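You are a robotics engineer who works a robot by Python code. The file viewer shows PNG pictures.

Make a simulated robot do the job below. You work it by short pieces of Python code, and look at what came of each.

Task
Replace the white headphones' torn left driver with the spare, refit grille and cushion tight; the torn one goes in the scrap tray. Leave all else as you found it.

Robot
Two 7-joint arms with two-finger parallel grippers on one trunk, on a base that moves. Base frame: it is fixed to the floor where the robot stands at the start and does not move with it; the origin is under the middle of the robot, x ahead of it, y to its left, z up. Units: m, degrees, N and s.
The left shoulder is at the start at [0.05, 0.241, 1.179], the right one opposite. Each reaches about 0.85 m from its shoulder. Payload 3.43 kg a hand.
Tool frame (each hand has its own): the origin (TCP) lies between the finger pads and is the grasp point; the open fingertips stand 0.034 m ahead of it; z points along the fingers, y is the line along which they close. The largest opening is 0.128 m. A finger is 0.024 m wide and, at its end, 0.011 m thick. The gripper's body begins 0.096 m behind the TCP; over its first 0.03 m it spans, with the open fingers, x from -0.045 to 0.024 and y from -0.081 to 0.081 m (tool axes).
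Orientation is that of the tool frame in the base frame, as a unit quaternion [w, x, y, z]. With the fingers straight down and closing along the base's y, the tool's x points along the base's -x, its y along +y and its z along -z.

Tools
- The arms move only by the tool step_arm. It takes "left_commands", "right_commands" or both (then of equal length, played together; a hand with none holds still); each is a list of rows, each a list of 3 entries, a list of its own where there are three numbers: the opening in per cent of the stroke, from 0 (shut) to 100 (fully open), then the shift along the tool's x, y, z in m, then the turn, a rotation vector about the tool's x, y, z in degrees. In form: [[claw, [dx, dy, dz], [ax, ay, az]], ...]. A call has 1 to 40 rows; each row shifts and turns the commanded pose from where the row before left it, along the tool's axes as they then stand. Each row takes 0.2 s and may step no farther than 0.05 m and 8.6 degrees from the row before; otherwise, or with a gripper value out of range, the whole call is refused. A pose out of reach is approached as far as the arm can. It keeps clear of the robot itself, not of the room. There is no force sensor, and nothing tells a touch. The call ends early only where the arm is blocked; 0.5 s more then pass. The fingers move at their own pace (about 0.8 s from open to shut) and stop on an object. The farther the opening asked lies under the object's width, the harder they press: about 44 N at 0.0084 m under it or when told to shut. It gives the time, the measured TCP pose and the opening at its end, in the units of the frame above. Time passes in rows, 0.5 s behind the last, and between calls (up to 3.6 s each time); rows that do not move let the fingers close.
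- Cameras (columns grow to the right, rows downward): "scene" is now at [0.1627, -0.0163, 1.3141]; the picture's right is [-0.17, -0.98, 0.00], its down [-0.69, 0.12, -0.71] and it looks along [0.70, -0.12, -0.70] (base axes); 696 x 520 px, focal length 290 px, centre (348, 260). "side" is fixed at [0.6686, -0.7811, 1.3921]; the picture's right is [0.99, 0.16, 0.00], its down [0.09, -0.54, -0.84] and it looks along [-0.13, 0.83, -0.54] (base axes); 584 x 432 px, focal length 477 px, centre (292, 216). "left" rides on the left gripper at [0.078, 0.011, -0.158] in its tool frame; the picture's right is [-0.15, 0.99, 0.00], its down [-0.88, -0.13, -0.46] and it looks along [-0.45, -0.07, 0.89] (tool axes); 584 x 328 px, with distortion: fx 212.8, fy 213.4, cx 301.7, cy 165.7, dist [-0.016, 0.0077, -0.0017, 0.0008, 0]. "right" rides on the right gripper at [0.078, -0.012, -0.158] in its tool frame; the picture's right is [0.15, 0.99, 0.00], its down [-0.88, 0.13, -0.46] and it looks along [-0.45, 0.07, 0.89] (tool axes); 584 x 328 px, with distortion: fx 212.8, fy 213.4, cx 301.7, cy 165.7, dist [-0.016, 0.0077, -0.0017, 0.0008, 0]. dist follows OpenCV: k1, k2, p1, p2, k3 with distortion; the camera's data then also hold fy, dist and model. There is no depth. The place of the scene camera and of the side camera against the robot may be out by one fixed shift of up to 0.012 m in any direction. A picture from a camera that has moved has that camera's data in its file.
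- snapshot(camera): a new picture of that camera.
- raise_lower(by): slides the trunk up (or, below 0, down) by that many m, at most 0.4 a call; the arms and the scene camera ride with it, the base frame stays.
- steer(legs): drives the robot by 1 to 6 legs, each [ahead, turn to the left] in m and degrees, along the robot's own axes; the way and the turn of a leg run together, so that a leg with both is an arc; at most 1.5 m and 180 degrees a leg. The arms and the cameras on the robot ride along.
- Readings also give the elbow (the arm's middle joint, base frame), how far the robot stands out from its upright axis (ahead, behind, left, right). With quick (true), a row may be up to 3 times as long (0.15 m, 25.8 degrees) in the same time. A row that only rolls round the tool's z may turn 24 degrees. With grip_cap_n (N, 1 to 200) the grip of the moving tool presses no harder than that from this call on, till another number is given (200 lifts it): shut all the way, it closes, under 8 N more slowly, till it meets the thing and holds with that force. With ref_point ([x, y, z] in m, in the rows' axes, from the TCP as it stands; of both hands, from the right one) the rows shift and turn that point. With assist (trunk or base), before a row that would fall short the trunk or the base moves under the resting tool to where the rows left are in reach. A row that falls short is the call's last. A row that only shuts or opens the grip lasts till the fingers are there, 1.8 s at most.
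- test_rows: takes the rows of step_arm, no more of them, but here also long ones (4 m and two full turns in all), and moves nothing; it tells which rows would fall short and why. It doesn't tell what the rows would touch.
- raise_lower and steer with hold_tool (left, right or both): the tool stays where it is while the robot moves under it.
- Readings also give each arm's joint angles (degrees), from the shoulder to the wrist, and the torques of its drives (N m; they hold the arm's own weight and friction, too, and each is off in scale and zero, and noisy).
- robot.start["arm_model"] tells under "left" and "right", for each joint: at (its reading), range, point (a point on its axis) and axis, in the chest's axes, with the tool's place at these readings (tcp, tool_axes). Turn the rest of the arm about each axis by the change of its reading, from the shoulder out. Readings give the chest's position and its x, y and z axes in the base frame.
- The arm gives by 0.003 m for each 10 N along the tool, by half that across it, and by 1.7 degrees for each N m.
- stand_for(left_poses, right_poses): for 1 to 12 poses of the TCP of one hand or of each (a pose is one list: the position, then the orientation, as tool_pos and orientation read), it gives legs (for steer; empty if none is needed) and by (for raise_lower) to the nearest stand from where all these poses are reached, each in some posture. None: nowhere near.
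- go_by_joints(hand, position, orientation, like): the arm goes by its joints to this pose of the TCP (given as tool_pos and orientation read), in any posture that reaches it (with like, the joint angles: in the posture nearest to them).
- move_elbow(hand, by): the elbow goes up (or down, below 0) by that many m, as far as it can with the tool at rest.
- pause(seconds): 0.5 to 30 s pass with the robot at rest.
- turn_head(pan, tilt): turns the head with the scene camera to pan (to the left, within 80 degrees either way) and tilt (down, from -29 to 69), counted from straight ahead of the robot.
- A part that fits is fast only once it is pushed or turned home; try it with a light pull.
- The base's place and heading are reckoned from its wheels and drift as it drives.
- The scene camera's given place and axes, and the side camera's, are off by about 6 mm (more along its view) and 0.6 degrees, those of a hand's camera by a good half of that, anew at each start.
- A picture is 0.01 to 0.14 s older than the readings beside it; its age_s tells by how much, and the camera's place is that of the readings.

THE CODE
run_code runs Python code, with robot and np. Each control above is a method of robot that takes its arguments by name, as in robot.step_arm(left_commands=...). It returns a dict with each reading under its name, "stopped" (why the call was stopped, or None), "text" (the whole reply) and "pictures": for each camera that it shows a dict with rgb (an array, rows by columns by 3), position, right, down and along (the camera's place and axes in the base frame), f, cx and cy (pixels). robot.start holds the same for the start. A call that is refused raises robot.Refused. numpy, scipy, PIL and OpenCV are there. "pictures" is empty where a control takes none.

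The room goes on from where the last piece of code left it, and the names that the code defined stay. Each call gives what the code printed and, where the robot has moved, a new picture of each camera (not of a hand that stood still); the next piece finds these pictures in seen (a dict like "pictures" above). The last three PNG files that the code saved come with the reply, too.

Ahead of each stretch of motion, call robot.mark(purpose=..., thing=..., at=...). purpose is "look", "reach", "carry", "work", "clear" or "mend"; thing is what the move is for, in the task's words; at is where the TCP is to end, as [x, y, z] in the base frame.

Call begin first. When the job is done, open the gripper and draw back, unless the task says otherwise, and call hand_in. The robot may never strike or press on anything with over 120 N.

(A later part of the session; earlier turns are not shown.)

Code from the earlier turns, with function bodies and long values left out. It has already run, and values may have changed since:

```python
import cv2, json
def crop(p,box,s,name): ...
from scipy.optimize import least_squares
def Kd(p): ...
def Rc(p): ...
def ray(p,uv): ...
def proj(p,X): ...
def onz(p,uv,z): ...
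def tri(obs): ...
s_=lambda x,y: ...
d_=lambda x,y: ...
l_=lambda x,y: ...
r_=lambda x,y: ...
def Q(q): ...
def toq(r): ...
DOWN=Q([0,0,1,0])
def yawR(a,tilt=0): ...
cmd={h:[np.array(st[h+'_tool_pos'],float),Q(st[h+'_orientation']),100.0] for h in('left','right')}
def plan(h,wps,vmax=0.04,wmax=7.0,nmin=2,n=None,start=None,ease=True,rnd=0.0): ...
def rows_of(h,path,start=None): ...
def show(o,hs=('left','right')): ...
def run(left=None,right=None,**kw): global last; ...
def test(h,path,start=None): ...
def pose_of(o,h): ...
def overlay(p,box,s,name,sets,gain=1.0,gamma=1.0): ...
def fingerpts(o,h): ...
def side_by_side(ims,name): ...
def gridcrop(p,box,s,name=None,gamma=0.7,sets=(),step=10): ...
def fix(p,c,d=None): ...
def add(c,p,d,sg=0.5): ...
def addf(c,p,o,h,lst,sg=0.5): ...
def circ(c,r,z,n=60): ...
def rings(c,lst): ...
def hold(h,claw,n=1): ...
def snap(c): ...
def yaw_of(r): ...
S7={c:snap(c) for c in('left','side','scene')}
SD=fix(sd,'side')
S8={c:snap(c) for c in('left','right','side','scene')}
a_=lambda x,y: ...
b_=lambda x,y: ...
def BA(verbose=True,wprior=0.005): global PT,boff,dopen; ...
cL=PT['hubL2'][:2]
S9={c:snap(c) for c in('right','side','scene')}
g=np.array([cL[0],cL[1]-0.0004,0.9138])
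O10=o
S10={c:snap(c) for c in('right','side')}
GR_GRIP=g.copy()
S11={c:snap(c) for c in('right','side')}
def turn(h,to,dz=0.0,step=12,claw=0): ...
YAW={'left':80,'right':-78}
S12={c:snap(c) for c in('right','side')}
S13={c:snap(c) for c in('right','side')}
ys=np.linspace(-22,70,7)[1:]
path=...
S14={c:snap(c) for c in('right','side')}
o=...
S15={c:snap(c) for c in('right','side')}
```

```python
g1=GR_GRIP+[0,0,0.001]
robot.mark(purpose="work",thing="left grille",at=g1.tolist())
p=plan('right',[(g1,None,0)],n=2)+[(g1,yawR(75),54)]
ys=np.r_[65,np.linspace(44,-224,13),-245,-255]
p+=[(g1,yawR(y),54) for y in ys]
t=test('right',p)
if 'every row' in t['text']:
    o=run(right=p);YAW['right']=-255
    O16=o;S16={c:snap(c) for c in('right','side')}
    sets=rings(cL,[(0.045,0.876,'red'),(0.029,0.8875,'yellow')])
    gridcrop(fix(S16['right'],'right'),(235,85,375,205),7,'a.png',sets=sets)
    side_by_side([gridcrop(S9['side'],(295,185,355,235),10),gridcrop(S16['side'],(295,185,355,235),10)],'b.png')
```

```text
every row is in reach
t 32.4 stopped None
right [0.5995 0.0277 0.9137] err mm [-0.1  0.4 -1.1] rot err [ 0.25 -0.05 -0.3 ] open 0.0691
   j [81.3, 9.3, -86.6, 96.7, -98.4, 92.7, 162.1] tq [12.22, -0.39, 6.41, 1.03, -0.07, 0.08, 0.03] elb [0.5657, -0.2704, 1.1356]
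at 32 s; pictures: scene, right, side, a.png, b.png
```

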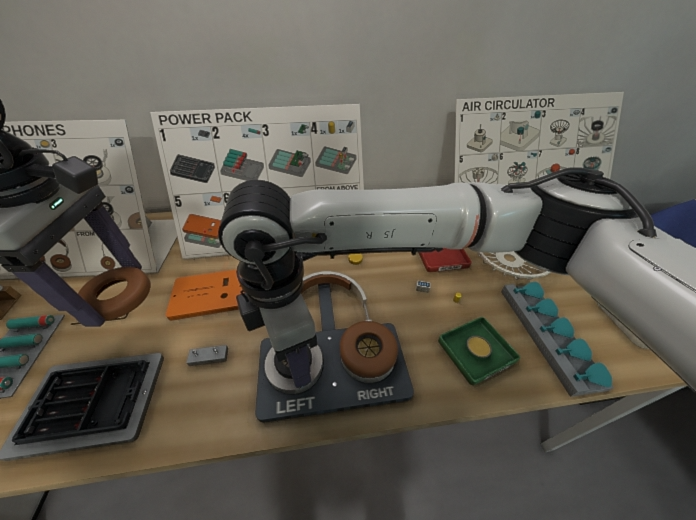

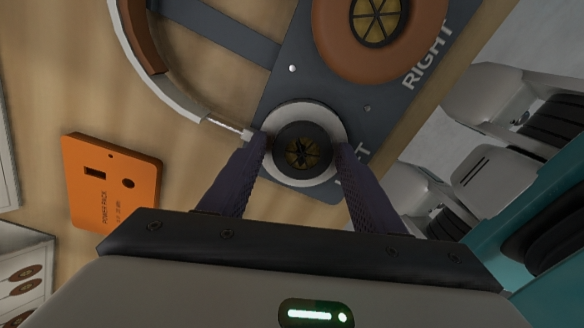

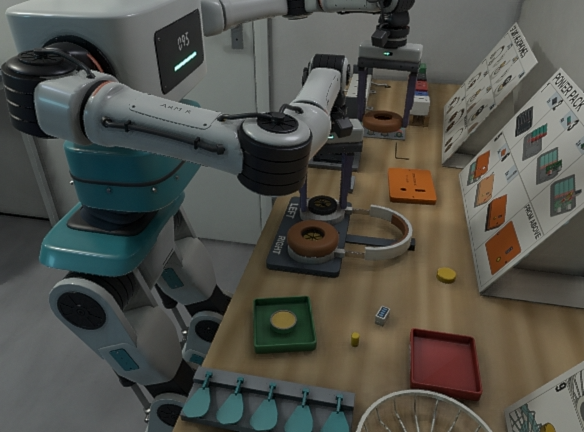

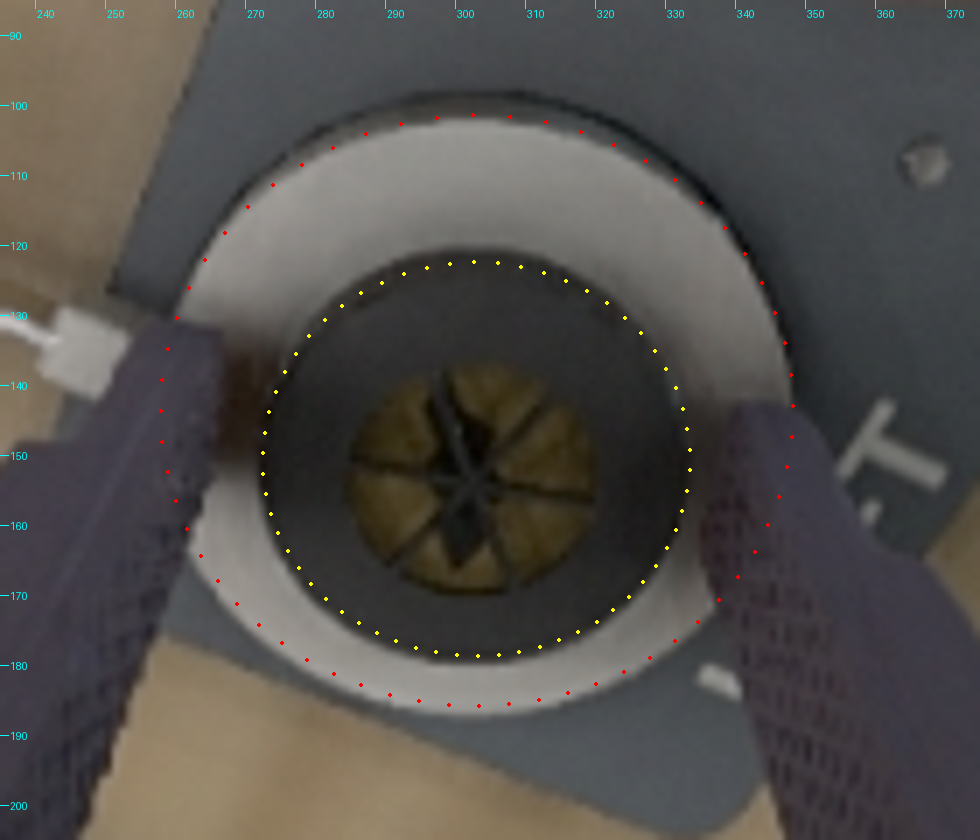

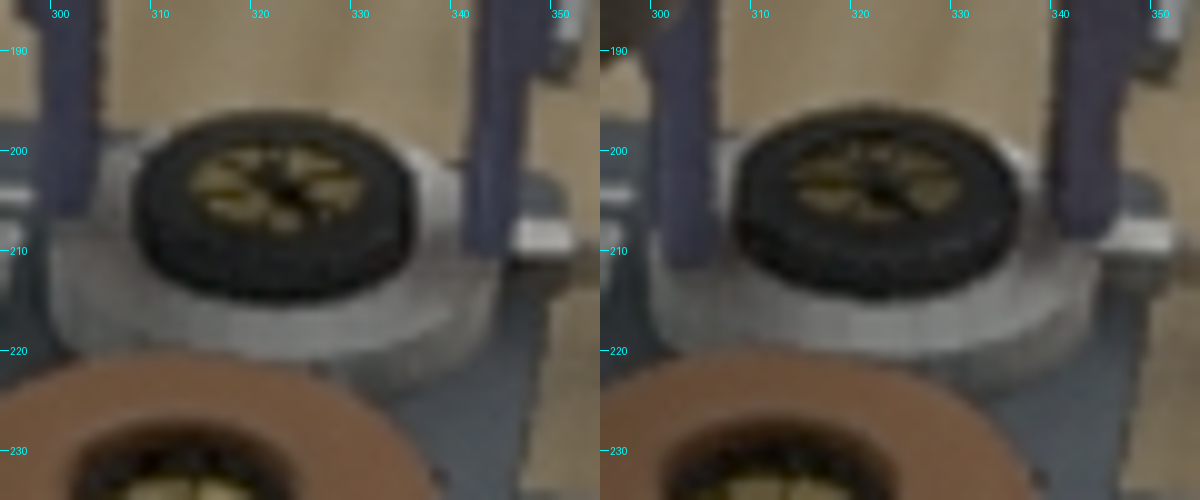

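```python
robot.mark(purpose="work",thing="left grille",at=(g1+[0,0,0.002]).tolist())
def screw(h,p0,y0,y1,dz,claw=0,big=22.0):
    """rolls with the rise put on a few small-turn rows"""
    sg=np.sign(y1-y0);tot=abs(y1-y0);out=[];y=y0;z=0
    ns=3 if tot>150 else 2
    rest=tot-8*ns;nb=int(np.ceil(rest/big/(ns-1)))
    for k in range(ns):
        y+=sg*8;z+=dz/ns;out.append((p0+[0,0,z],yawR(y),claw))
        if k<ns-1:
            for i in range(nb): y+=sg*rest/(nb*(ns-1));out.append((p0+[0,0,z],yawR(y),claw))
    YAW[h]=y1
    return out
o=run(right=hold('right',0)+screw('right',g1,-255,75,0.0018))
O17=o;S17={c:snap(c) for c in('right','side')}
g2=cmd['right'][0].copy()
if abs(o['right_joint torques'][6])<0.5:
    o=run(right=plan('right',[(g2+[0,0,0.0045],None,0)],n=3))
O18=o;S18={c:snap(c) for c in('right','side')}
side_by_side([gridcrop(S17['right'],(235,85,375,205),4.5),gridcrop(S18['right'],(235,85,375,205),4.5)],'a.png')
side_by_side([gridcrop(S17['side'],(280,175,380,275),6),gridcrop(S18['side'],(280,175,380,275),6)],'b.png')
```

```text
t 37.2 stopped None
right [0.6004 0.0277 0.9144] err mm [ 0.8  0.4 -2.2] rot err [-0.12  0.34  0.14] open 0.0564
   j [88.1, 9.0, -93.7, 96.3, -92.1, 86.4, -167.7] tq [14.3, -0.76, 7.52, -0.15, -0.31, -0.24, 0.01] elb [0.5685, -0.2714, 1.1731]
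t 38.2 stopped None
right [0.601  0.027  0.9203] err mm [ 1.4 -0.3 -0.8] rot err [0.25 0.05 0.05] open 0.0564
   j [88.5, 9.3, -93.2, 96.8, -91.9, 86.6, -167.5] tq [13.86, 0.15, 7.12, 0.26, -0.11, 0.07, 0.06] elb [0.5674, -0.2735, 1.1722]
at 38 s; pictures: scene, right, side, a.png, b.png
```

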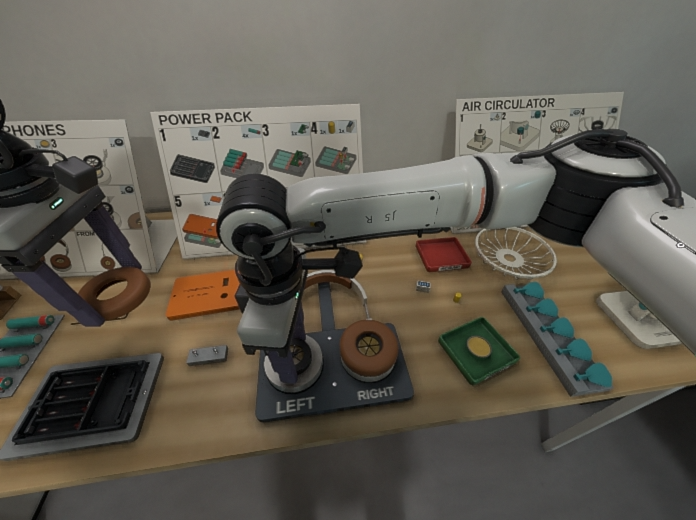

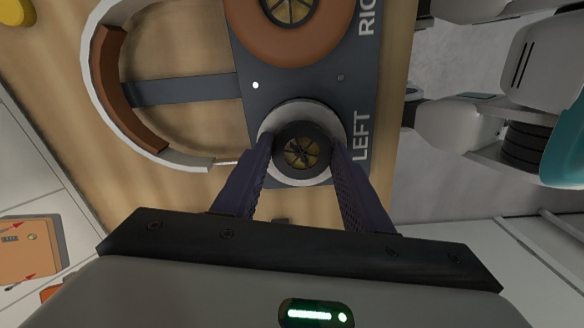

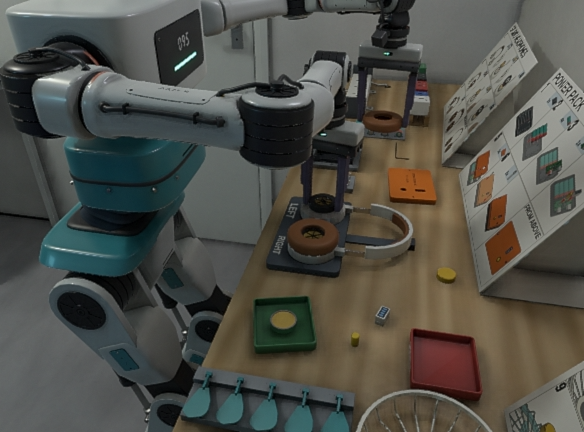

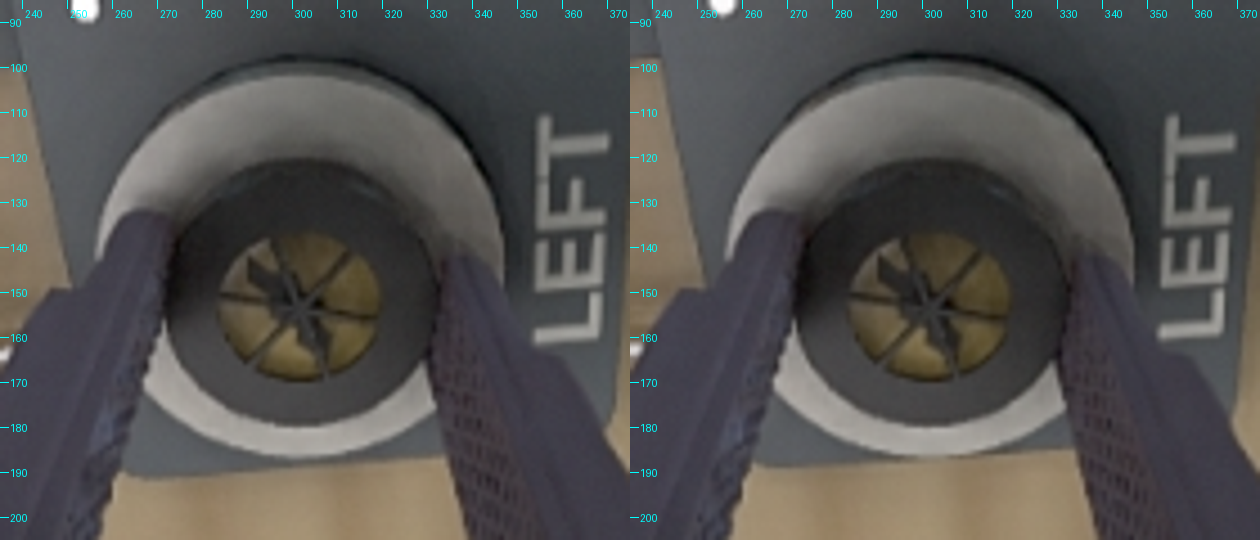

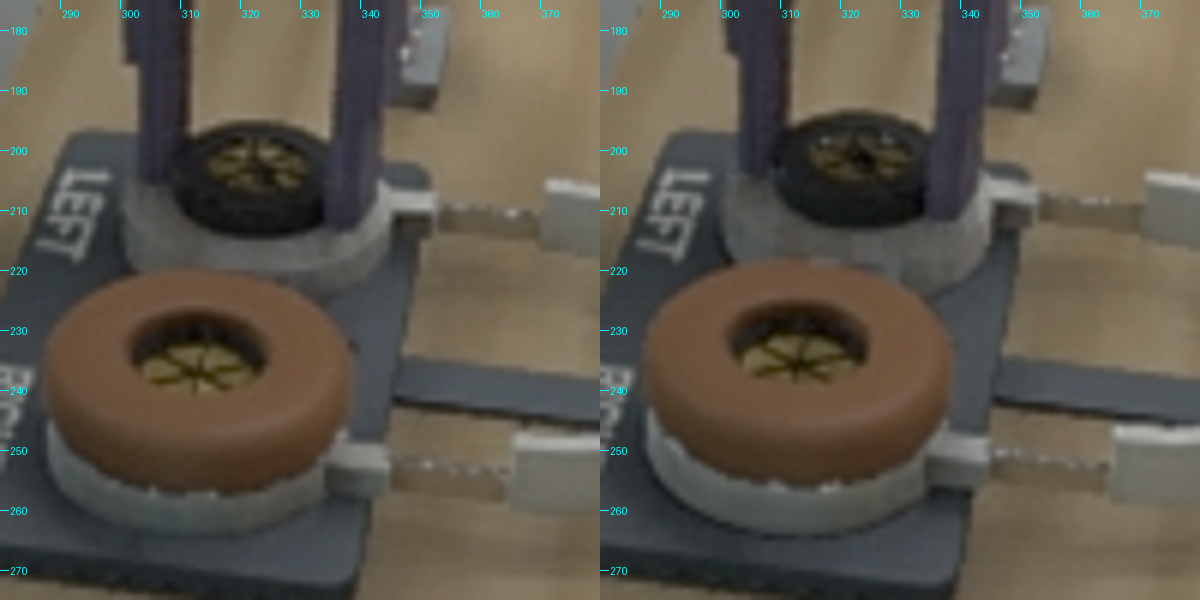

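```python
def gray(p): return p['rgb'].astype(np.float32).mean(2)
def shift(pa,pb,box):
    A=gray(pa);B=gray(pb);x0,y0,x1,y1=box
    T=cv2.GaussianBlur(A,(0,0),0.6)[y0:y1,x0:x1];Bb=cv2.GaussianBlur(B,(0,0),0.6)
    W=np.float32([[1,0,x0],[0,1,y0]])
    cc,W=cv2.findTransformECC(T,Bb,W,cv2.MOTION_TRANSLATION,(3,100,1e-6),None,1)
    return np.array([W[0,2]-x0,W[1,2]-y0]).round(2)
def edge_y(p,x0,x1,y0,y1):
    g=gray(p)[y0:y1,x0:x1].mean(1);d=np.abs(np.diff(g));i=d.argmax();lo=max(0,i-2);w=d[lo:i+3]
    return y0+1+(w*np.arange(lo,lo+len(w))).sum()/w.sum()
print('px per mm z',(proj(SD,[.6,.027,.887])-proj(SD,[.6,.027,.886])))
for n,S in (('7',S7),('9',S9),('10',S10),('12',S12),('13',S13),('14',S14),('15',S15),('16',S16),('17',S17),('18',S18)):
    print(n,'plate',shift(S7['side'],S['side'],(262,228,286,272)),'Rcush',shift(S7['side'],S['side'],(292,224,334,262)),'band L',shift(S7['side'],S['side'],(362,200,392,222)),'grille top',round(edge_y(S['side'],320,325,191,199),2),'bottom',round(edge_y(S['side'],320,325,211,218),2))
```

```text
px per mm z [[ 0.01829417 -0.42263331]]
7 plate [0. 0.] Rcush [0. 0.] band L [0. 0.] grille top 196.19 bottom 215.56
9 plate [-0.04  0.06] Rcush [ 0.09 -0.03] band L [-0.21  0.11] grille top 196.16 bottom 215.67
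10 plate [-0.04  0.05] Rcush [ 0.1  -0.04] band L [-0.12  0.29] grille top 196.16 bottom 215.64
12 plate [-0.01  0.07] Rcush [0.05 0.1 ] band L [-0.12  0.3 ] grille top 196.23 bottom 215.6
13 plate [-0.05  0.05] Rcush [ 0.29 -0.27] band L [-0.36 -0.65] grille top 194.39 bottom 214.6
14 plate [-0.02  0.04] Rcush [ 0.15 -0.07] band L [-0.    0.23] grille top 196.0 bottom 215.59
15 plate [-0.04  0.06] Rcush [-0.02 -0.43] band L [-0.29 -1.75] grille top 193.95 bottom 213.99
16 plate [-0.02  0.03] Rcush [-0.35 -0.3 ] band L [-0.19 -0.06] grille top 195.89 bottom 215.37
17 plate [-0.04  0.06] Rcush [-0.13 -0.33] band L [-0.05  0.25] grille top 195.23 bottom 214.99
18 plate [-0.09  0.03] Rcush [ 0.01 -1.88] band L [-0.33 -1.29] grille top 193.37 bottom 213.51
at 38 s; pictures: none, as the robot has not moved
```

```python
robot.mark(purpose="work",thing="left grille",at=(g2+[0,0,0.0013]).tolist())
def windback(h,p0,y0,y1,claw):
    sg=np.sign(y1-y0);n=int(np.ceil((abs(y1-y0)-20)/23.0))
    YAW[h]=y1
    return [(p0,yawR(y),claw) for y in np.r_[np.linspace(y0+sg*10,y1-sg*10,n+1),y1]]
g2=g2-[0,0,0.0003]
p=plan('right',[(g2,None,0)],n=2)+[(g2,yawR(75),54)]+windback('right',g2,75,-255,54)
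o=run(right=p)
O19=o;S19={c:snap(c) for c in('right','side')}
o=run(right=hold('right',0)+screw('right',g2,-255,75,0.0013))
O20=o;S20={c:snap(c) for c in('right','side')}
g3=cmd['right'][0].copy()
if abs(o['right_joint torques'][6])<0.5:
    o=run(right=plan('right',[(g3+[0,0,0.0045],None,0)],n=3))
O21=o;S21={c:snap(c) for c in('right','side')}
side_by_side([gridcrop(S20['right'],(235,85,375,205),4.5),gridcrop(S21['right'],(235,85,375,205),4.5)],'a.png')
side_by_side([gridcrop(S20['side'],(280,175,380,275),6),gridcrop(S21['side'],(280,175,380,275),6)],'b.png')
def rep(n,S): print(n,'plate',shift(S7['side'],S['side'],(262,228,286,272)),'Rcush',shift(S7['side'],S['side'],(292,224,334,262)),'band L',shift(S7['side'],S['side'],(362,200,392,222)),'grille top',round(edge_y(S['side'],320,325,189,199),2),'bottom',round(edge_y(S['side'],320,325,210,218),2))
rep(19,S19);rep(20,S20);rep(21,S21)
```

```text
t 42.6 stopped None
right [0.6006 0.0272 0.9163] err mm [ 1.  -0.1  0. ] rot err [ 0.25 -0.05  0.11] open 0.0697
   j [81.6, 9.3, -86.5, 96.8, -98.1, 92.8, 161.9] tq [12.4, -0.4, 6.32, 0.88, -0.05, 0.03, 0.07] elb [0.5642, -0.2734, 1.1381]
t 47.3 stopped None
right [0.6002 0.0264 0.9163] err mm [ 0.6 -0.9 -1.3] rot err [-0.23  0.11  0.46] open 0.0569
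   j [88.1, 9.0, -93.4, 96.4, -92.0, 86.8, -168.1] tq [13.77, 0.06, 6.69, -0.68, -0.74, -0.36, -0.02] elb [0.5666, -0.27, 1.1691]
t 48.3 stopped None
right [0.6011 0.0264 0.9197] err mm [ 1.5 -0.9 -2.4] rot err [-0.03  0.41  0.14] open 0.0568
   j [88.3, 9.2, -92.9, 96.3, -91.5, 87.0, -168.0] tq [14.87, -0.58, 7.37, 0.05, -0.74, -0.34, 0.09] elb [0.5667, -0.2697, 1.175]
19 plate [-0.06 -0.02] Rcush [-0.67 -0.34] band L [-0.51 -0.07] grille top 195.23 bottom 214.85
20 plate [-0.07  0.04] Rcush [-0.43 -0.25] band L [-0.18  0.36] grille top 195.12 bottom 214.85
21 plate [-0.09  0.05] Rcush [-0.44 -0.6 ] band L [-0.3  -0.63] grille top 193.32 bottom 213.88
at 48 s; pictures: scene, side, a.png, b.png
```

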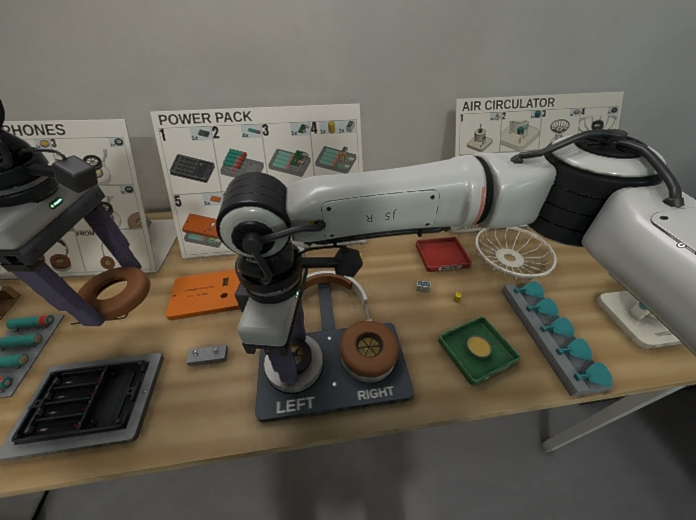

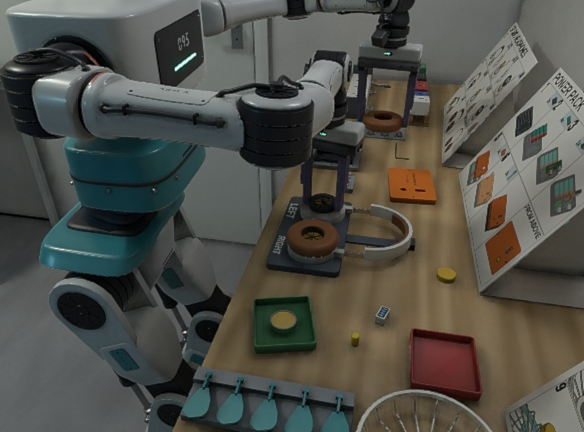

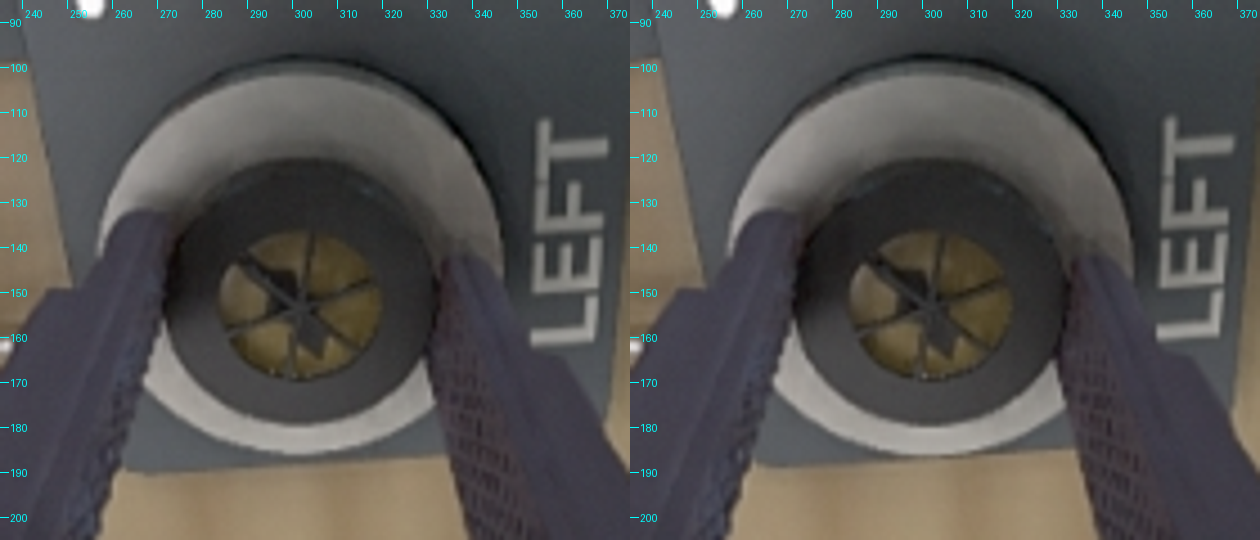

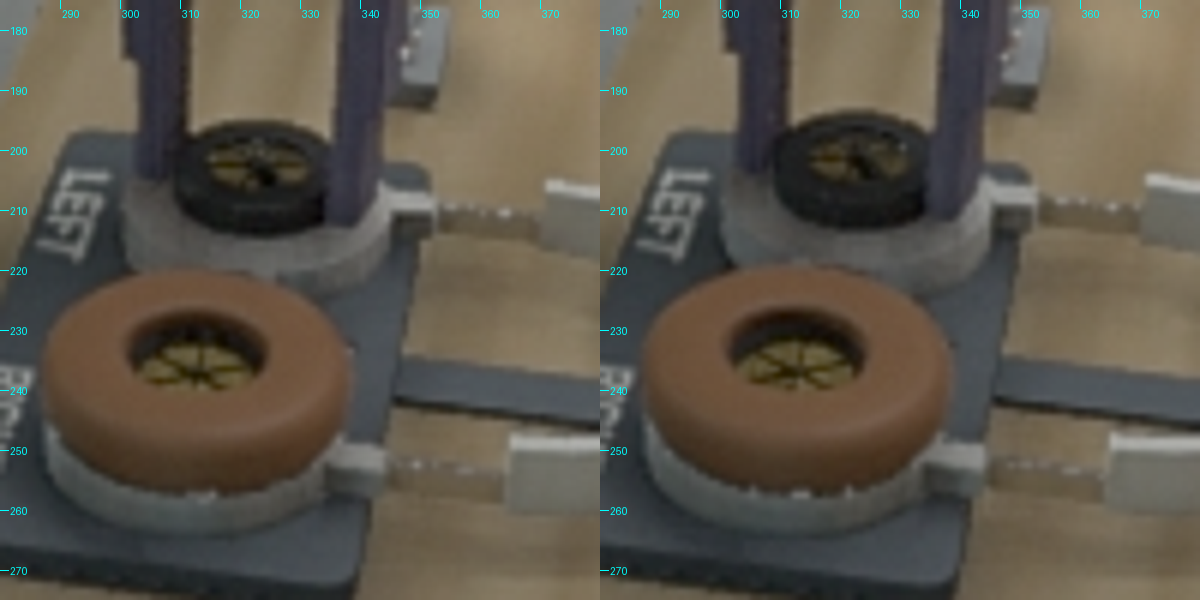

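```python
from scipy.ndimage import map_coordinates
def edgepts(p,c,r,z,angs,span=0.003,sign=0):
    """subpixel edges along radial lines of a horizontal circle; returns pixel points"""
    g=cv2.GaussianBlur(gray(p),(0,0),0.6);out=[]
    for a in angs:
        rr=np.linspace(r-span,r+span,41)
        uv=proj(p,np.c_[c[0]+rr*np.cos(a),c[1]+rr*np.sin(a),np.full(41,z)])
        v=map_coordinates(g,[uv[:,1]-0.5,uv[:,0]-0.5],order=3);d=np.diff(v)
        d=np.abs(d) if sign==0 else np.clip(d*sign,0,None)
        i=d.argmax();w=np.clip(d-0.5*d[i],0,None);m=np.abs(np.arange(40)-i)<9;w=w*m
        if w.sum()<=0: continue
        t=(w*(np.arange(40)+0.5)).sum()/w.sum()
        out.append([np.interp(t,np.arange(41),uv[:,0]),np.interp(t,np.arange(41),uv[:,1])])
    return np.array(out)
def toolpic(p,o,h,c='right'):
    """the picture with its camera given in a frame: origin TCP, z up along the tool's -z"""
    q=fix(p,c);pp,rr=pose_of(o,h);F=(rr*DOWN.inv()).inv()
    q=dict(q);q['position']=F.apply(q['position']-pp)
    for k in('right','down','along'): q[k]=F.apply(q[k])
    return q
def fitcirc(p,uv,c0,r=None,z=None):
    def res(x):
        zz=z if z is not None else x[2];rr=r if r is not None else x[2]
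        X=np.array([onz(p,u,zz) for u in uv]);return (np.hypot(X[:,0]-x[0],X[:,1]-x[1])-rr)*1000
    s=least_squares(res,c0,loss='soft_l1',f_scale=0.2,x_scale=0.001);return s.x,np.std(s.fun)
TP=toolpic(S10['right'],O10,'right')
def tp(S): q=dict(TP);q['rgb']=S['right']['rgb'];return q
for n,S in ((10,S10),(11,S11),(12,S12),(13,S13),(14,S14),(15,S15),(16,S16),(17,S17),(18,S18),(19,S19),(20,S20),(21,S21)):
    q=tp(S)
    an=np.radians(np.r_[np.arange(-35,36,3),np.arange(125,236,3)])
    e=edgepts(q,(0,0),0.045,-0.036,np.radians(np.r_[np.arange(-35,12,3),np.arange(125,236,3)]),sign=-1)
    cup,s1=fitcirc(q,e,[0,0,-0.036],r=0.0445)
    e=edgepts(q,(0,0),0.029,-0.026,np.radians(np.arange(-55,56,3)),sign=1);e2=edgepts(q,(0,0),0.017,-0.0255,np.radians(np.arange(0,360,4)),span=0.002,sign=-1)
    gi,s2=fitcirc(q,e2,[0,0,0.017],z=-0.0255)
    g=cv2.GaussianBlur(gray(q),(0,0),0.5)
    print(n,'cup',(cup*1000).round(2),round(s1,2),'inner',(gi*1000).round(2),round(s2,2),'edges',[round(edge_y(q,299,304,a,b),2) for a,b in((99,106),(115,124),(175,183),(183,191))])
```

```text
10 cup [ -1.19   0.16 -31.8 ] 0.14 inner [ 0.54  0.27 16.53] 0.58 edges [np.float64(101.18), np.float64(119.25), np.float64(179.61), np.float64(186.91)]
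11 cup [ -1.17   0.16 -31.86] 0.12 inner [ 0.2   0.19 16.29] 0.77 edges [np.float64(101.11), np.float64(119.19), np.float64(179.65), np.float64(186.9)]
12 cup [ -2.37  -0.79 -30.37] 0.68 inner [ 0.62  0.35 16.57] 0.58 edges [np.float64(101.17), np.float64(118.93), np.float64(179.71), np.float64(186.95)]
13 cup [ -3.8   -0.92 -29.59] 0.52 inner [ 0.63  0.3  16.47] 0.54 edges [np.float64(101.22), np.float64(118.97), np.float64(179.27), np.float64(186.41)]
14 cup [ -1.33   0.36 -31.88] 0.39 inner [ 0.66  0.51 16.63] 0.55 edges [np.float64(101.01), np.float64(119.06), np.float64(179.77), np.float64(187.13)]
15 cup [ -1.67   0.26 -30.28] 0.68 inner [ 0.69  0.38 16.71] 0.59 edges [np.float64(101.13), np.float64(119.54), np.float64(179.89), np.float64(187.09)]
16 cup [ -0.16   0.95 -33.25] 0.18 inner [ 1.1   0.53 16.4 ] 1.31 edges [np.float64(102.08), np.float64(120.32), np.float64(179.89), np.float64(187.06)]
17 cup [ -0.46   0.34 -33.61] 0.45 inner [ 0.88  0.46 16.54] 0.71 edges [np.float64(101.7), np.float64(120.02), np.float64(179.86), np.float64(186.52)]
18 cup [ -0.74   0.34 -33.24] 0.78 inner [ 0.93  0.48 16.5 ] 0.65 edges [np.float64(101.7), np.float64(120.06), np.float64(179.86), np.float64(186.39)]
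19 cup [ 2.000e-02  1.370e+00 -3.514e+01] 0.19 inner [ 0.87  0.22 17.08] 1.26 edges [np.float64(101.94), np.float64(120.35), np.float64(179.77), np.float64(186.13)]
20 cup [ -0.38   0.41 -35.1 ] 0.48 inner [ 0.85  0.54 16.5 ] 0.89 edges [np.float64(101.43), np.float64(120.05), np.float64(179.74), np.float64(186.34)]
21 cup [ -0.45   0.24 -34.41] 0.66 inner [ 0.79  0.62 16.52] 0.78 edges [np.float64(101.52), np.float64(120.02), np.float64(179.85), np.float64(186.27)]
at 48 s; pictures: none, as the robot has not moved
```

```python
def fitc(p,uv,z,r0):
    X=np.array([onz(p,u,z) for u in uv])
    s=least_squares(lambda x:(np.hypot(X[:,0]-x[0],X[:,1]-x[1])-x[2])*1000,[0,0,r0],loss='soft_l1',f_scale=0.15,x_scale=0.001)
    return s.x*1000,np.std(s.fun)
def radial(p,uv,z):
    X=np.array([onz(p,u,z) for u in uv]);return np.hypot(X[:,0],X[:,1])*1000
for n,S in ((10,S10),(14,S14),(15,S15),(17,S17),(18,S18),(20,S20),(21,S21),(16,S16),(19,S19)):
    q=tp(S)
    cf=radial(q,edgepts(q,(0,0),0.045,-0.034,np.radians(np.arange(-35,35,1.)),sign=-1),-0.034)
    cn=radial(q,edgepts(q,(0,0),0.045,-0.034,np.radians(np.arange(145,215,1.)),span=0.002,sign=-1),-0.034)
    gf=radial(q,edgepts(q,(0,0),0.029,-0.025,np.radians(np.arange(-45,45,1.)),span=0.002,sign=1),-0.025)
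    gn=radial(q,edgepts(q,(0,0),0.029,-0.033,np.radians(np.arange(135,225,1.)),span=0.002,sign=1),-0.033)
    m=lambda a:float(np.mean(np.sort(a)[len(a)//8:-len(a)//8]).round(2))
    print(n,'cup far',m(cf),'near',m(cn),'grille far',m(gf),'near',m(gn),'| far gap',round(m(cf)-m(gf),2),'near gap',round(m(cn)-m(gn),2),'rise~',round(((m(cn)-m(gn))-(m(cf)-m(gf))),2))
for n,S in ((7,S7),(9,S9),(10,S10),(14,S14),(16,S16),(17,S17),(19,S19),(20,S20)):
    q=dict(SD);q['rgb']=S['side']['rgb']
    e=edgepts(q,cL,0.029,0.888,np.radians(np.arange(65,130,1.)),span=0.006,sign=1)
    e2=edgepts(q,cL,0.029,0.878,np.radians(np.arange(-125,-70,1.)),span=0.006,sign=1)
    print(n,e[:,1].mean().round(2),e2[:,1].mean().round(2))
side_by_side([gridcrop(S['right'],(262,108,342,192),5,gamma=0.45) for S in (S14,S17,S20)],'a.png')
side_by_side([gridcrop(S['side'],(302,190,342,225),10,gamma=0.5) for S in (S10,S16,S19)],'b.png')
side_by_side([gridcrop(S['side'],(302,190,342,225),10,gamma=0.5) for S in (S14,S17,S20)],'c.png')
```

```text
10 cup far 44.73 near 45.25 grille far 30.1 near 29.16 | far gap 14.63 near gap 16.09 rise~ 1.46
14 cup far 44.52 near 45.43 grille far 30.19 near 29.24 | far gap 14.33 near gap 16.19 rise~ 1.86
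15 cup far 45.19 near 45.69 grille far 30.39 near 29.21 | far gap 14.8 near gap 16.48 rise~ 1.68
17 cup far 44.22 near 45.03 grille far 30.39 near 28.73 | far gap 13.83 near gap 16.3 rise~ 2.47
18 cup far 44.12 near 45.32 grille far 30.42 near 28.78 | far gap 13.7 near gap 16.54 rise~ 2.84
20 cup far 43.34 near 45.15 grille far 30.16 near 28.8 | far gap 13.18 near gap 16.35 rise~ 3.17
21 cup far 43.75 near 45.36 grille far 30.28 near 28.78 | far gap 13.47 near gap 16.58 rise~ 3.11
16 cup far 44.78 near 44.42 grille far 30.35 near 28.45 | far gap 14.43 near gap 15.97 rise~ 1.54
19 cup far 43.76 near 44.54 grille far 30.11 near 28.51 | far gap 13.65 near gap 16.03 rise~ 2.38
7 196.35 214.94
9 196.35 215.01
10 196.35 214.92
14 196.09 214.68
16 195.99 214.56
17 195.59 214.24
19 195.55 214.23
20 195.39 214.03
at 48 s; pictures: a.png, b.png, c.png
```

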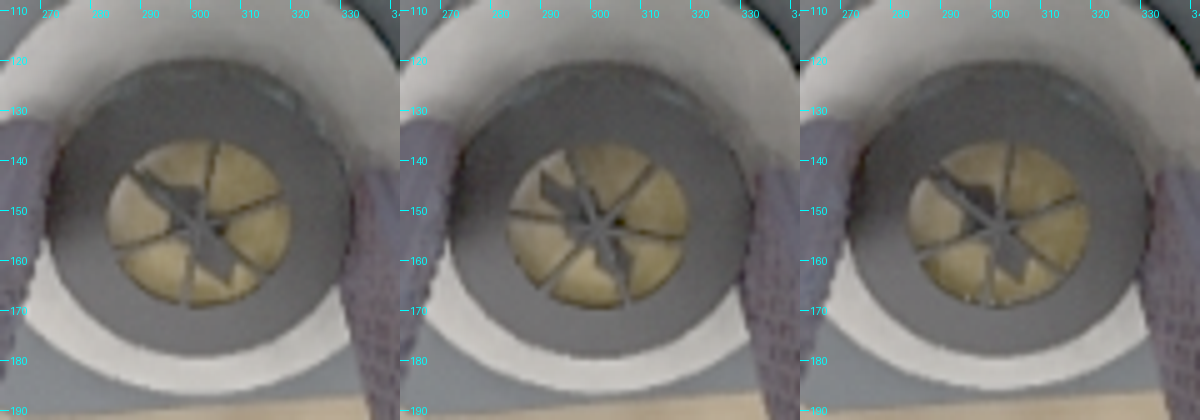

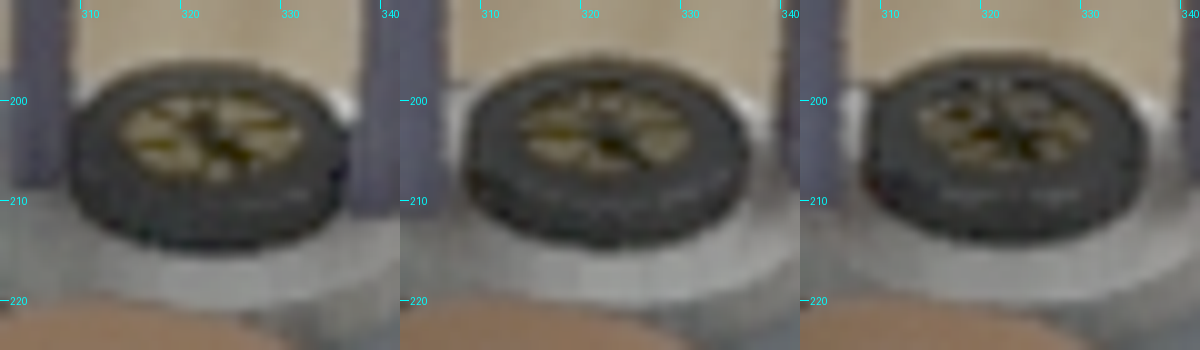

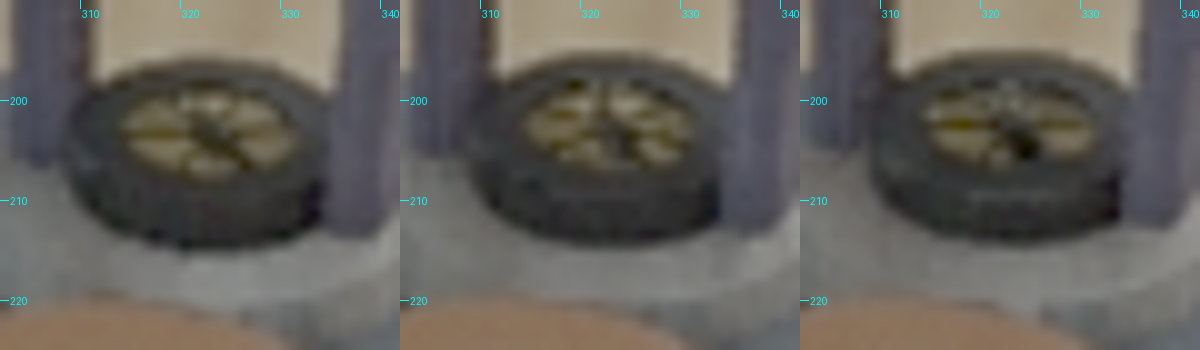

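```python
g3=g3-[0,0,0.0004]
robot.mark(purpose="work",thing="left grille",at=(g3+[0,0,0.001]).tolist())
p=plan('right',[(g3,None,0)],n=2)+[(g3,yawR(75),54)]+windback('right',g3,75,-255,54)
o=run(right=p)
O22=o;S22={c:snap(c) for c in('right','side')}
o=run(right=hold('right',0)+screw('right',g3,-255,75,0.001))
O23=o;S23={c:snap(c) for c in('right','side')}
g4=cmd['right'][0].copy()
if abs(o['right_joint torques'][6])<0.5:
    o=run(right=plan('right',[(g4+[0,0,0.0045],None,0)],n=3))
O24=o;S24={c:snap(c) for c in('right','side')}
side_by_side([gridcrop(S23['right'],(235,85,375,205),4.5),gridcrop(S24['right'],(235,85,375,205),4.5)],'a.png')
side_by_side([gridcrop(S23['side'],(280,175,380,275),6),gridcrop(S24['side'],(280,175,380,275),6)],'b.png')
def rep(n,S):
    q=dict(SD);q['rgb']=S['side']['rgb']
    e=edgepts(q,cL,0.029,0.890,np.radians(np.arange(65,130,1.)),span=0.009,sign=1)
    e2=edgepts(q,cL,0.029,0.880,np.radians(np.arange(-125,-70,1.)),span=0.009,sign=1)
    q=tp(S)
    cf=radial(q,edgepts(q,(0,0),0.044,-0.034,np.radians(np.arange(-35,35,1.)),sign=-1),-0.034)
    gf=radial(q,edgepts(q,(0,0),0.030,-0.025,np.radians(np.arange(-45,45,1.)),span=0.002,sign=1),-0.025)
    print(n,'Rcush',shift(S7['side'],S['side'],(292,224,334,262)),'band L',shift(S7['side'],S['side'],(362,200,392,222)),'grille top',e[:,1].mean().round(2),'bottom',e2[:,1].mean().round(2),'far gap',round(np.median(cf)-np.median(gf),2))
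for n,S in((10,S10),(20,S20),(21,S21),(22,S22),(23,S23),(24,S24)): rep(n,S)
```

```text
t 52.9 stopped None
right [0.6005 0.0271 0.915 ] err mm [ 0.9 -0.2 -2.2] rot err [ 0.25 -0.05  0.11] open 0.0686
   j [81.5, 9.3, -86.5, 96.7, -98.1, 92.8, 161.7] tq [12.5, -0.11, 6.45, 1.06, -0.07, 0.09, 0.05] elb [0.5643, -0.2705, 1.1364]
t 57.4 stopped None
right [0.6007 0.0283 0.9176] err mm [ 1.1  1.  -0.6] rot err [-0.16  0.02  0.46] open 0.0568
   j [88.2, 9.0, -93.5, 96.6, -92.4, 86.6, -167.9] tq [12.48, 0.4, 6.62, -0.07, -0.07, 0.02, 0.0] elb [0.569, -0.2715, 1.1726]
t 58.2 stopped None
right [0.6003 0.0277 0.9207] err mm [ 0.7  0.4 -2. ] rot err [-0.18 -0.14  0.3 ] open 0.0568
   j [88.5, 9.1, -93.1, 96.7, -92.0, 87.0, -167.7] tq [13.15, 0.09, 6.45, -0.12, 0.04, 0.09, 0.01] elb [0.5673, -0.2733, 1.1742]
10 Rcush [ 0.1  -0.04] band L [-0.12  0.29] grille top 196.28 bottom 214.78 far gap 14.59
20 Rcush [-0.43 -0.25] band L [-0.18  0.36] grille top 195.31 bottom 213.89 far gap 13.14
21 Rcush [-0.44 -0.6 ] band L [-0.3  -0.63] grille top 193.98 bottom 212.98 far gap 13.39
22 Rcush [-0.41 -0.21] band L [0.03 0.29] grille top 195.33 bottom 213.85 far gap 13.02
23 Rcush [-0.3  -0.22] band L [-0.18  0.35] grille top 195.03 bottom 213.79 far gap 12.3
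24 Rcush [-0.31 -0.2 ] band L [-0.15  0.36] grille top 193.7 bottom 213.66 far gap 11.11
at 58 s; pictures: scene, side, a.png, b.png
```

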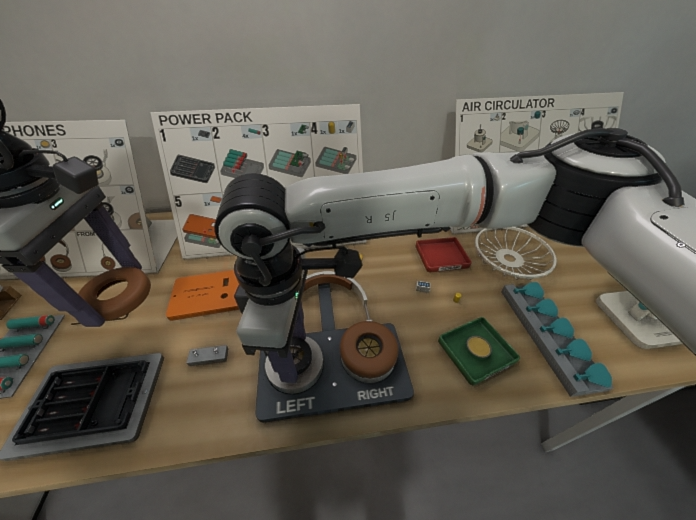

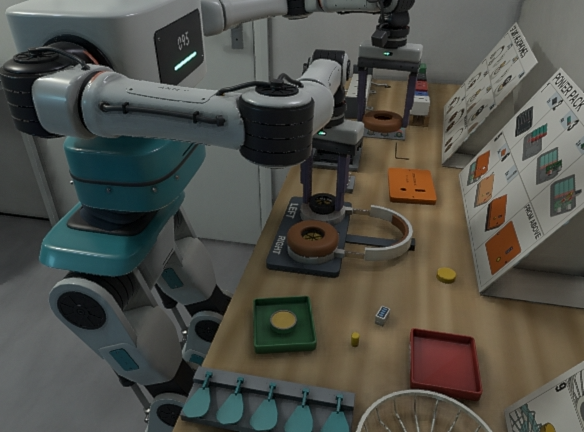

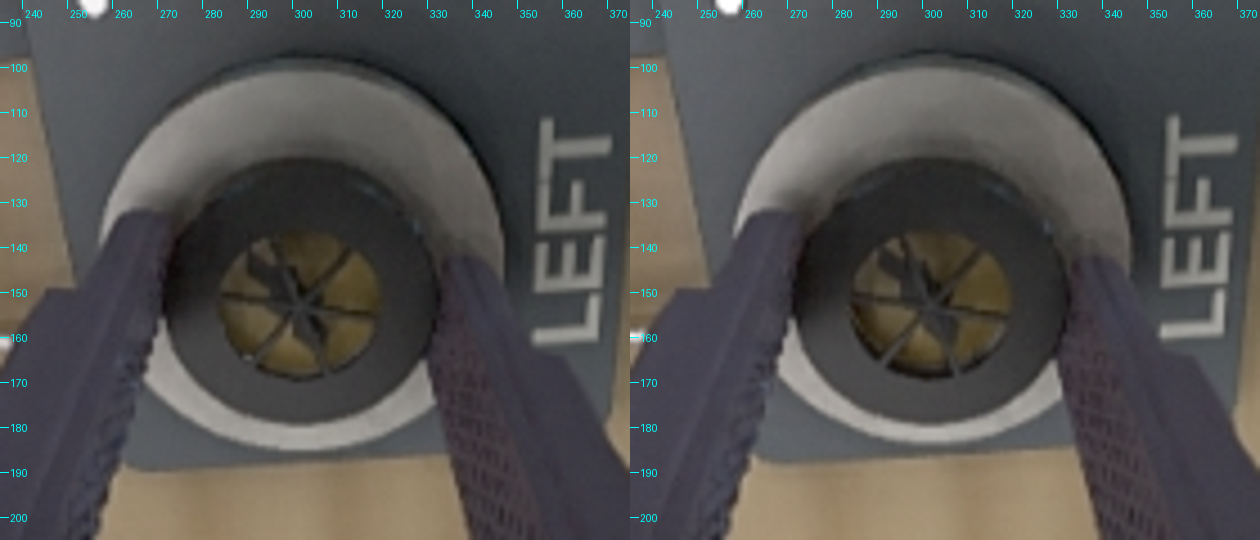

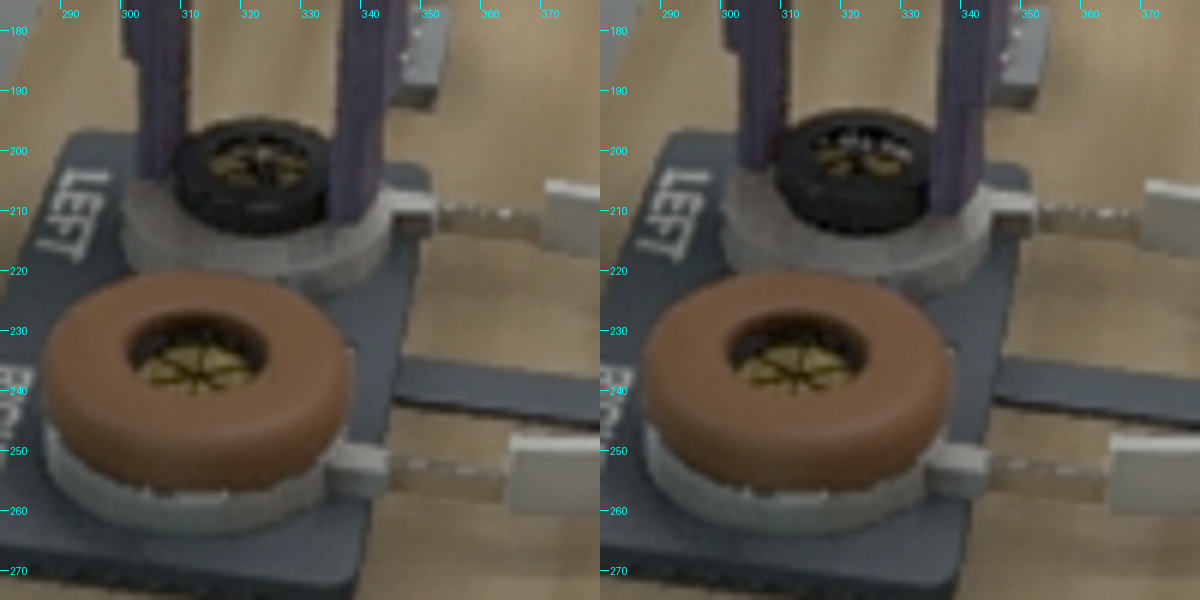

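```python
SC8=fix(S8['scene'],'scene')
def sq(c,hx,hy,z): return np.array([[c[0]+a*hx,c[1]+b*hy,z] for a in np.linspace(-1,1,9) for b in(-1,1)]+[[c[0]+a*hx,c[1]+b*hy,z] for b in np.linspace(-1,1,9) for a in(-1,1)])
spot=(0.555,0.15)
sets=[(circ(spot,0.029,0.852),'red'),(circ(spot,0.048,0.852),'cyan')]
gridcrop(SC8,(130,320,300,470),6,'a.png',sets=sets)
gridcrop(fix(S7['side'],'side'),(255,160,365,285),8,'b.png',sets=sets)
gridcrop(fix(S13['right'],'right'),(300,20,560,170),4.5,'c.png',sets=sets)
```

```text
at 58 s; pictures: a.png, b.png, c.png
```

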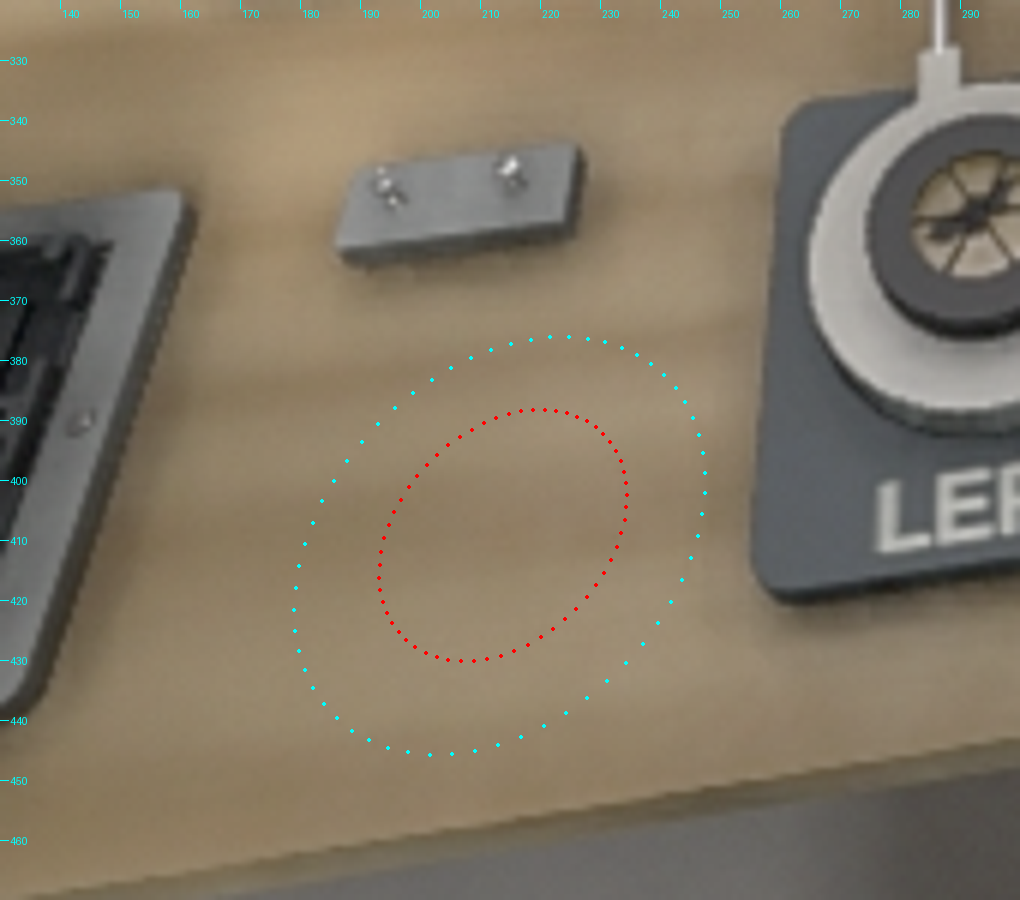

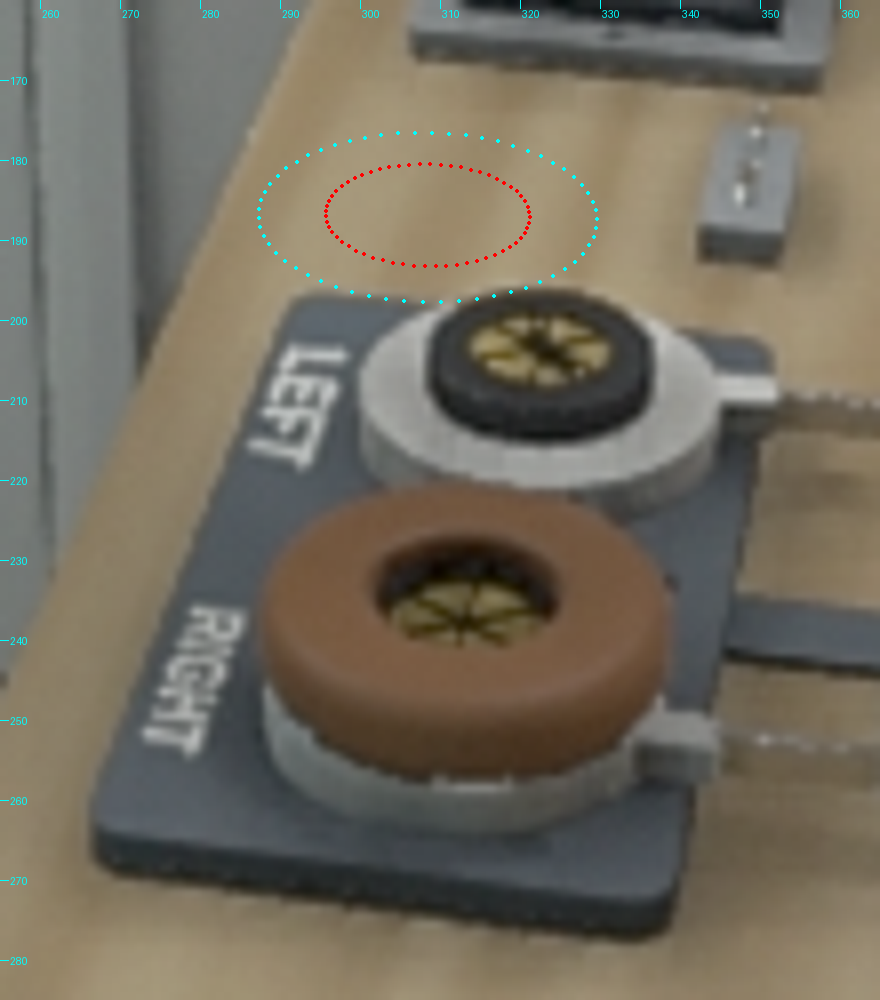

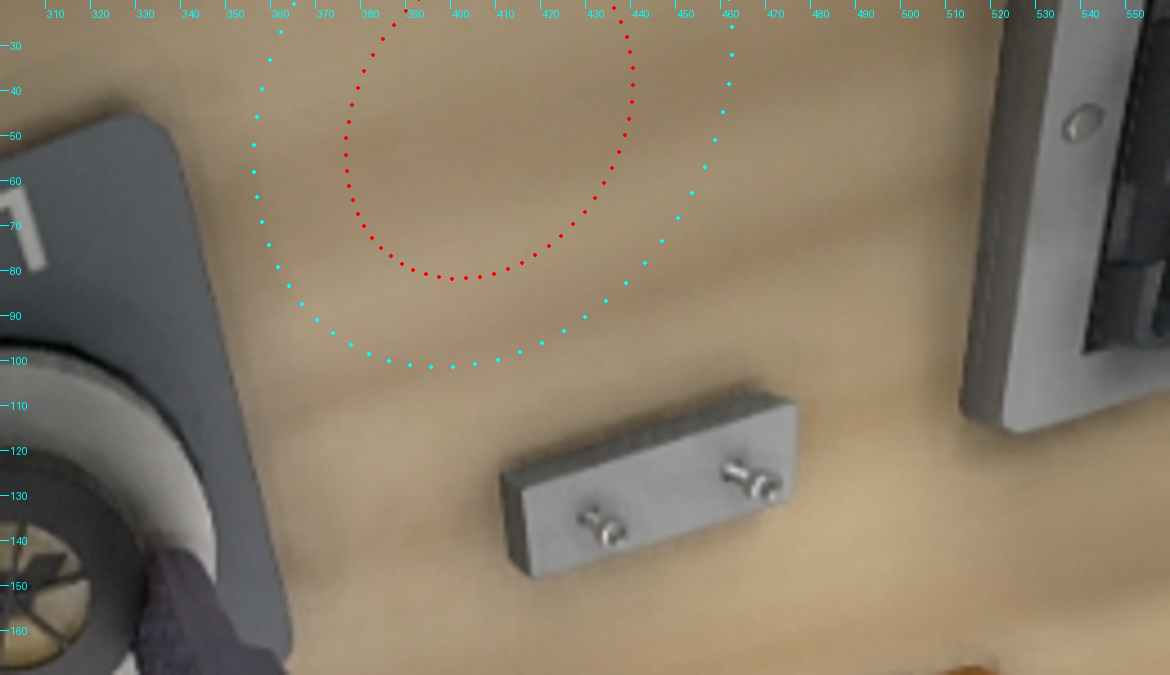

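```python
print(tri([(SD,(342.3,192.5)),(fix(S13['right'],'right'),(410.8,125)),(SC8,(225.3,360))]))
print(tri([(SD,(342.5,188)),(fix(S13['right'],'right'),(416.2,128.6)),(SC8,(223.8,356.8))]))
GR_FREE=g4.copy()
spot=np.array([0.556,0.152,0.8905])
path=plan('right',[(g4+[0,0,0.035],None,0),(np.r_[spot[:2],0.945],yawR(68),0),(spot+[0,0,0.006],None,0)],vmax=0.025,rnd=0.8)
path+=[(spot+[0,0,0.002],yawR(68),0),(spot,yawR(68),0)]
for p in path: print(p[0].round(3))
t=test('right',path)
```

```text
(array([0.6335, 0.1443, 0.8462]), [array([-0.5,  0.3]), array([0.9, 0.7]), array([ 0.1, -0.2])])
(array([0.6334, 0.1439, 0.8582]), [array([-0.4,  0.3]), array([0.3, 0.4]), array([-0.2, -0.3])])
[0.6   0.027 0.931]
[0.598 0.03  0.945]
[0.594 0.044 0.952]
[0.586 0.066 0.951]
[0.579 0.087 0.949]
[0.571 0.109 0.948]
[0.563 0.131 0.946]
[0.558 0.147 0.94 ]
[0.556 0.152 0.922]
[0.556 0.152 0.905]
[0.556 0.152 0.896]
[0.556 0.152 0.892]
[0.556 0.152 0.89 ]
every row is in reach
at 58 s; pictures: scene, side
```

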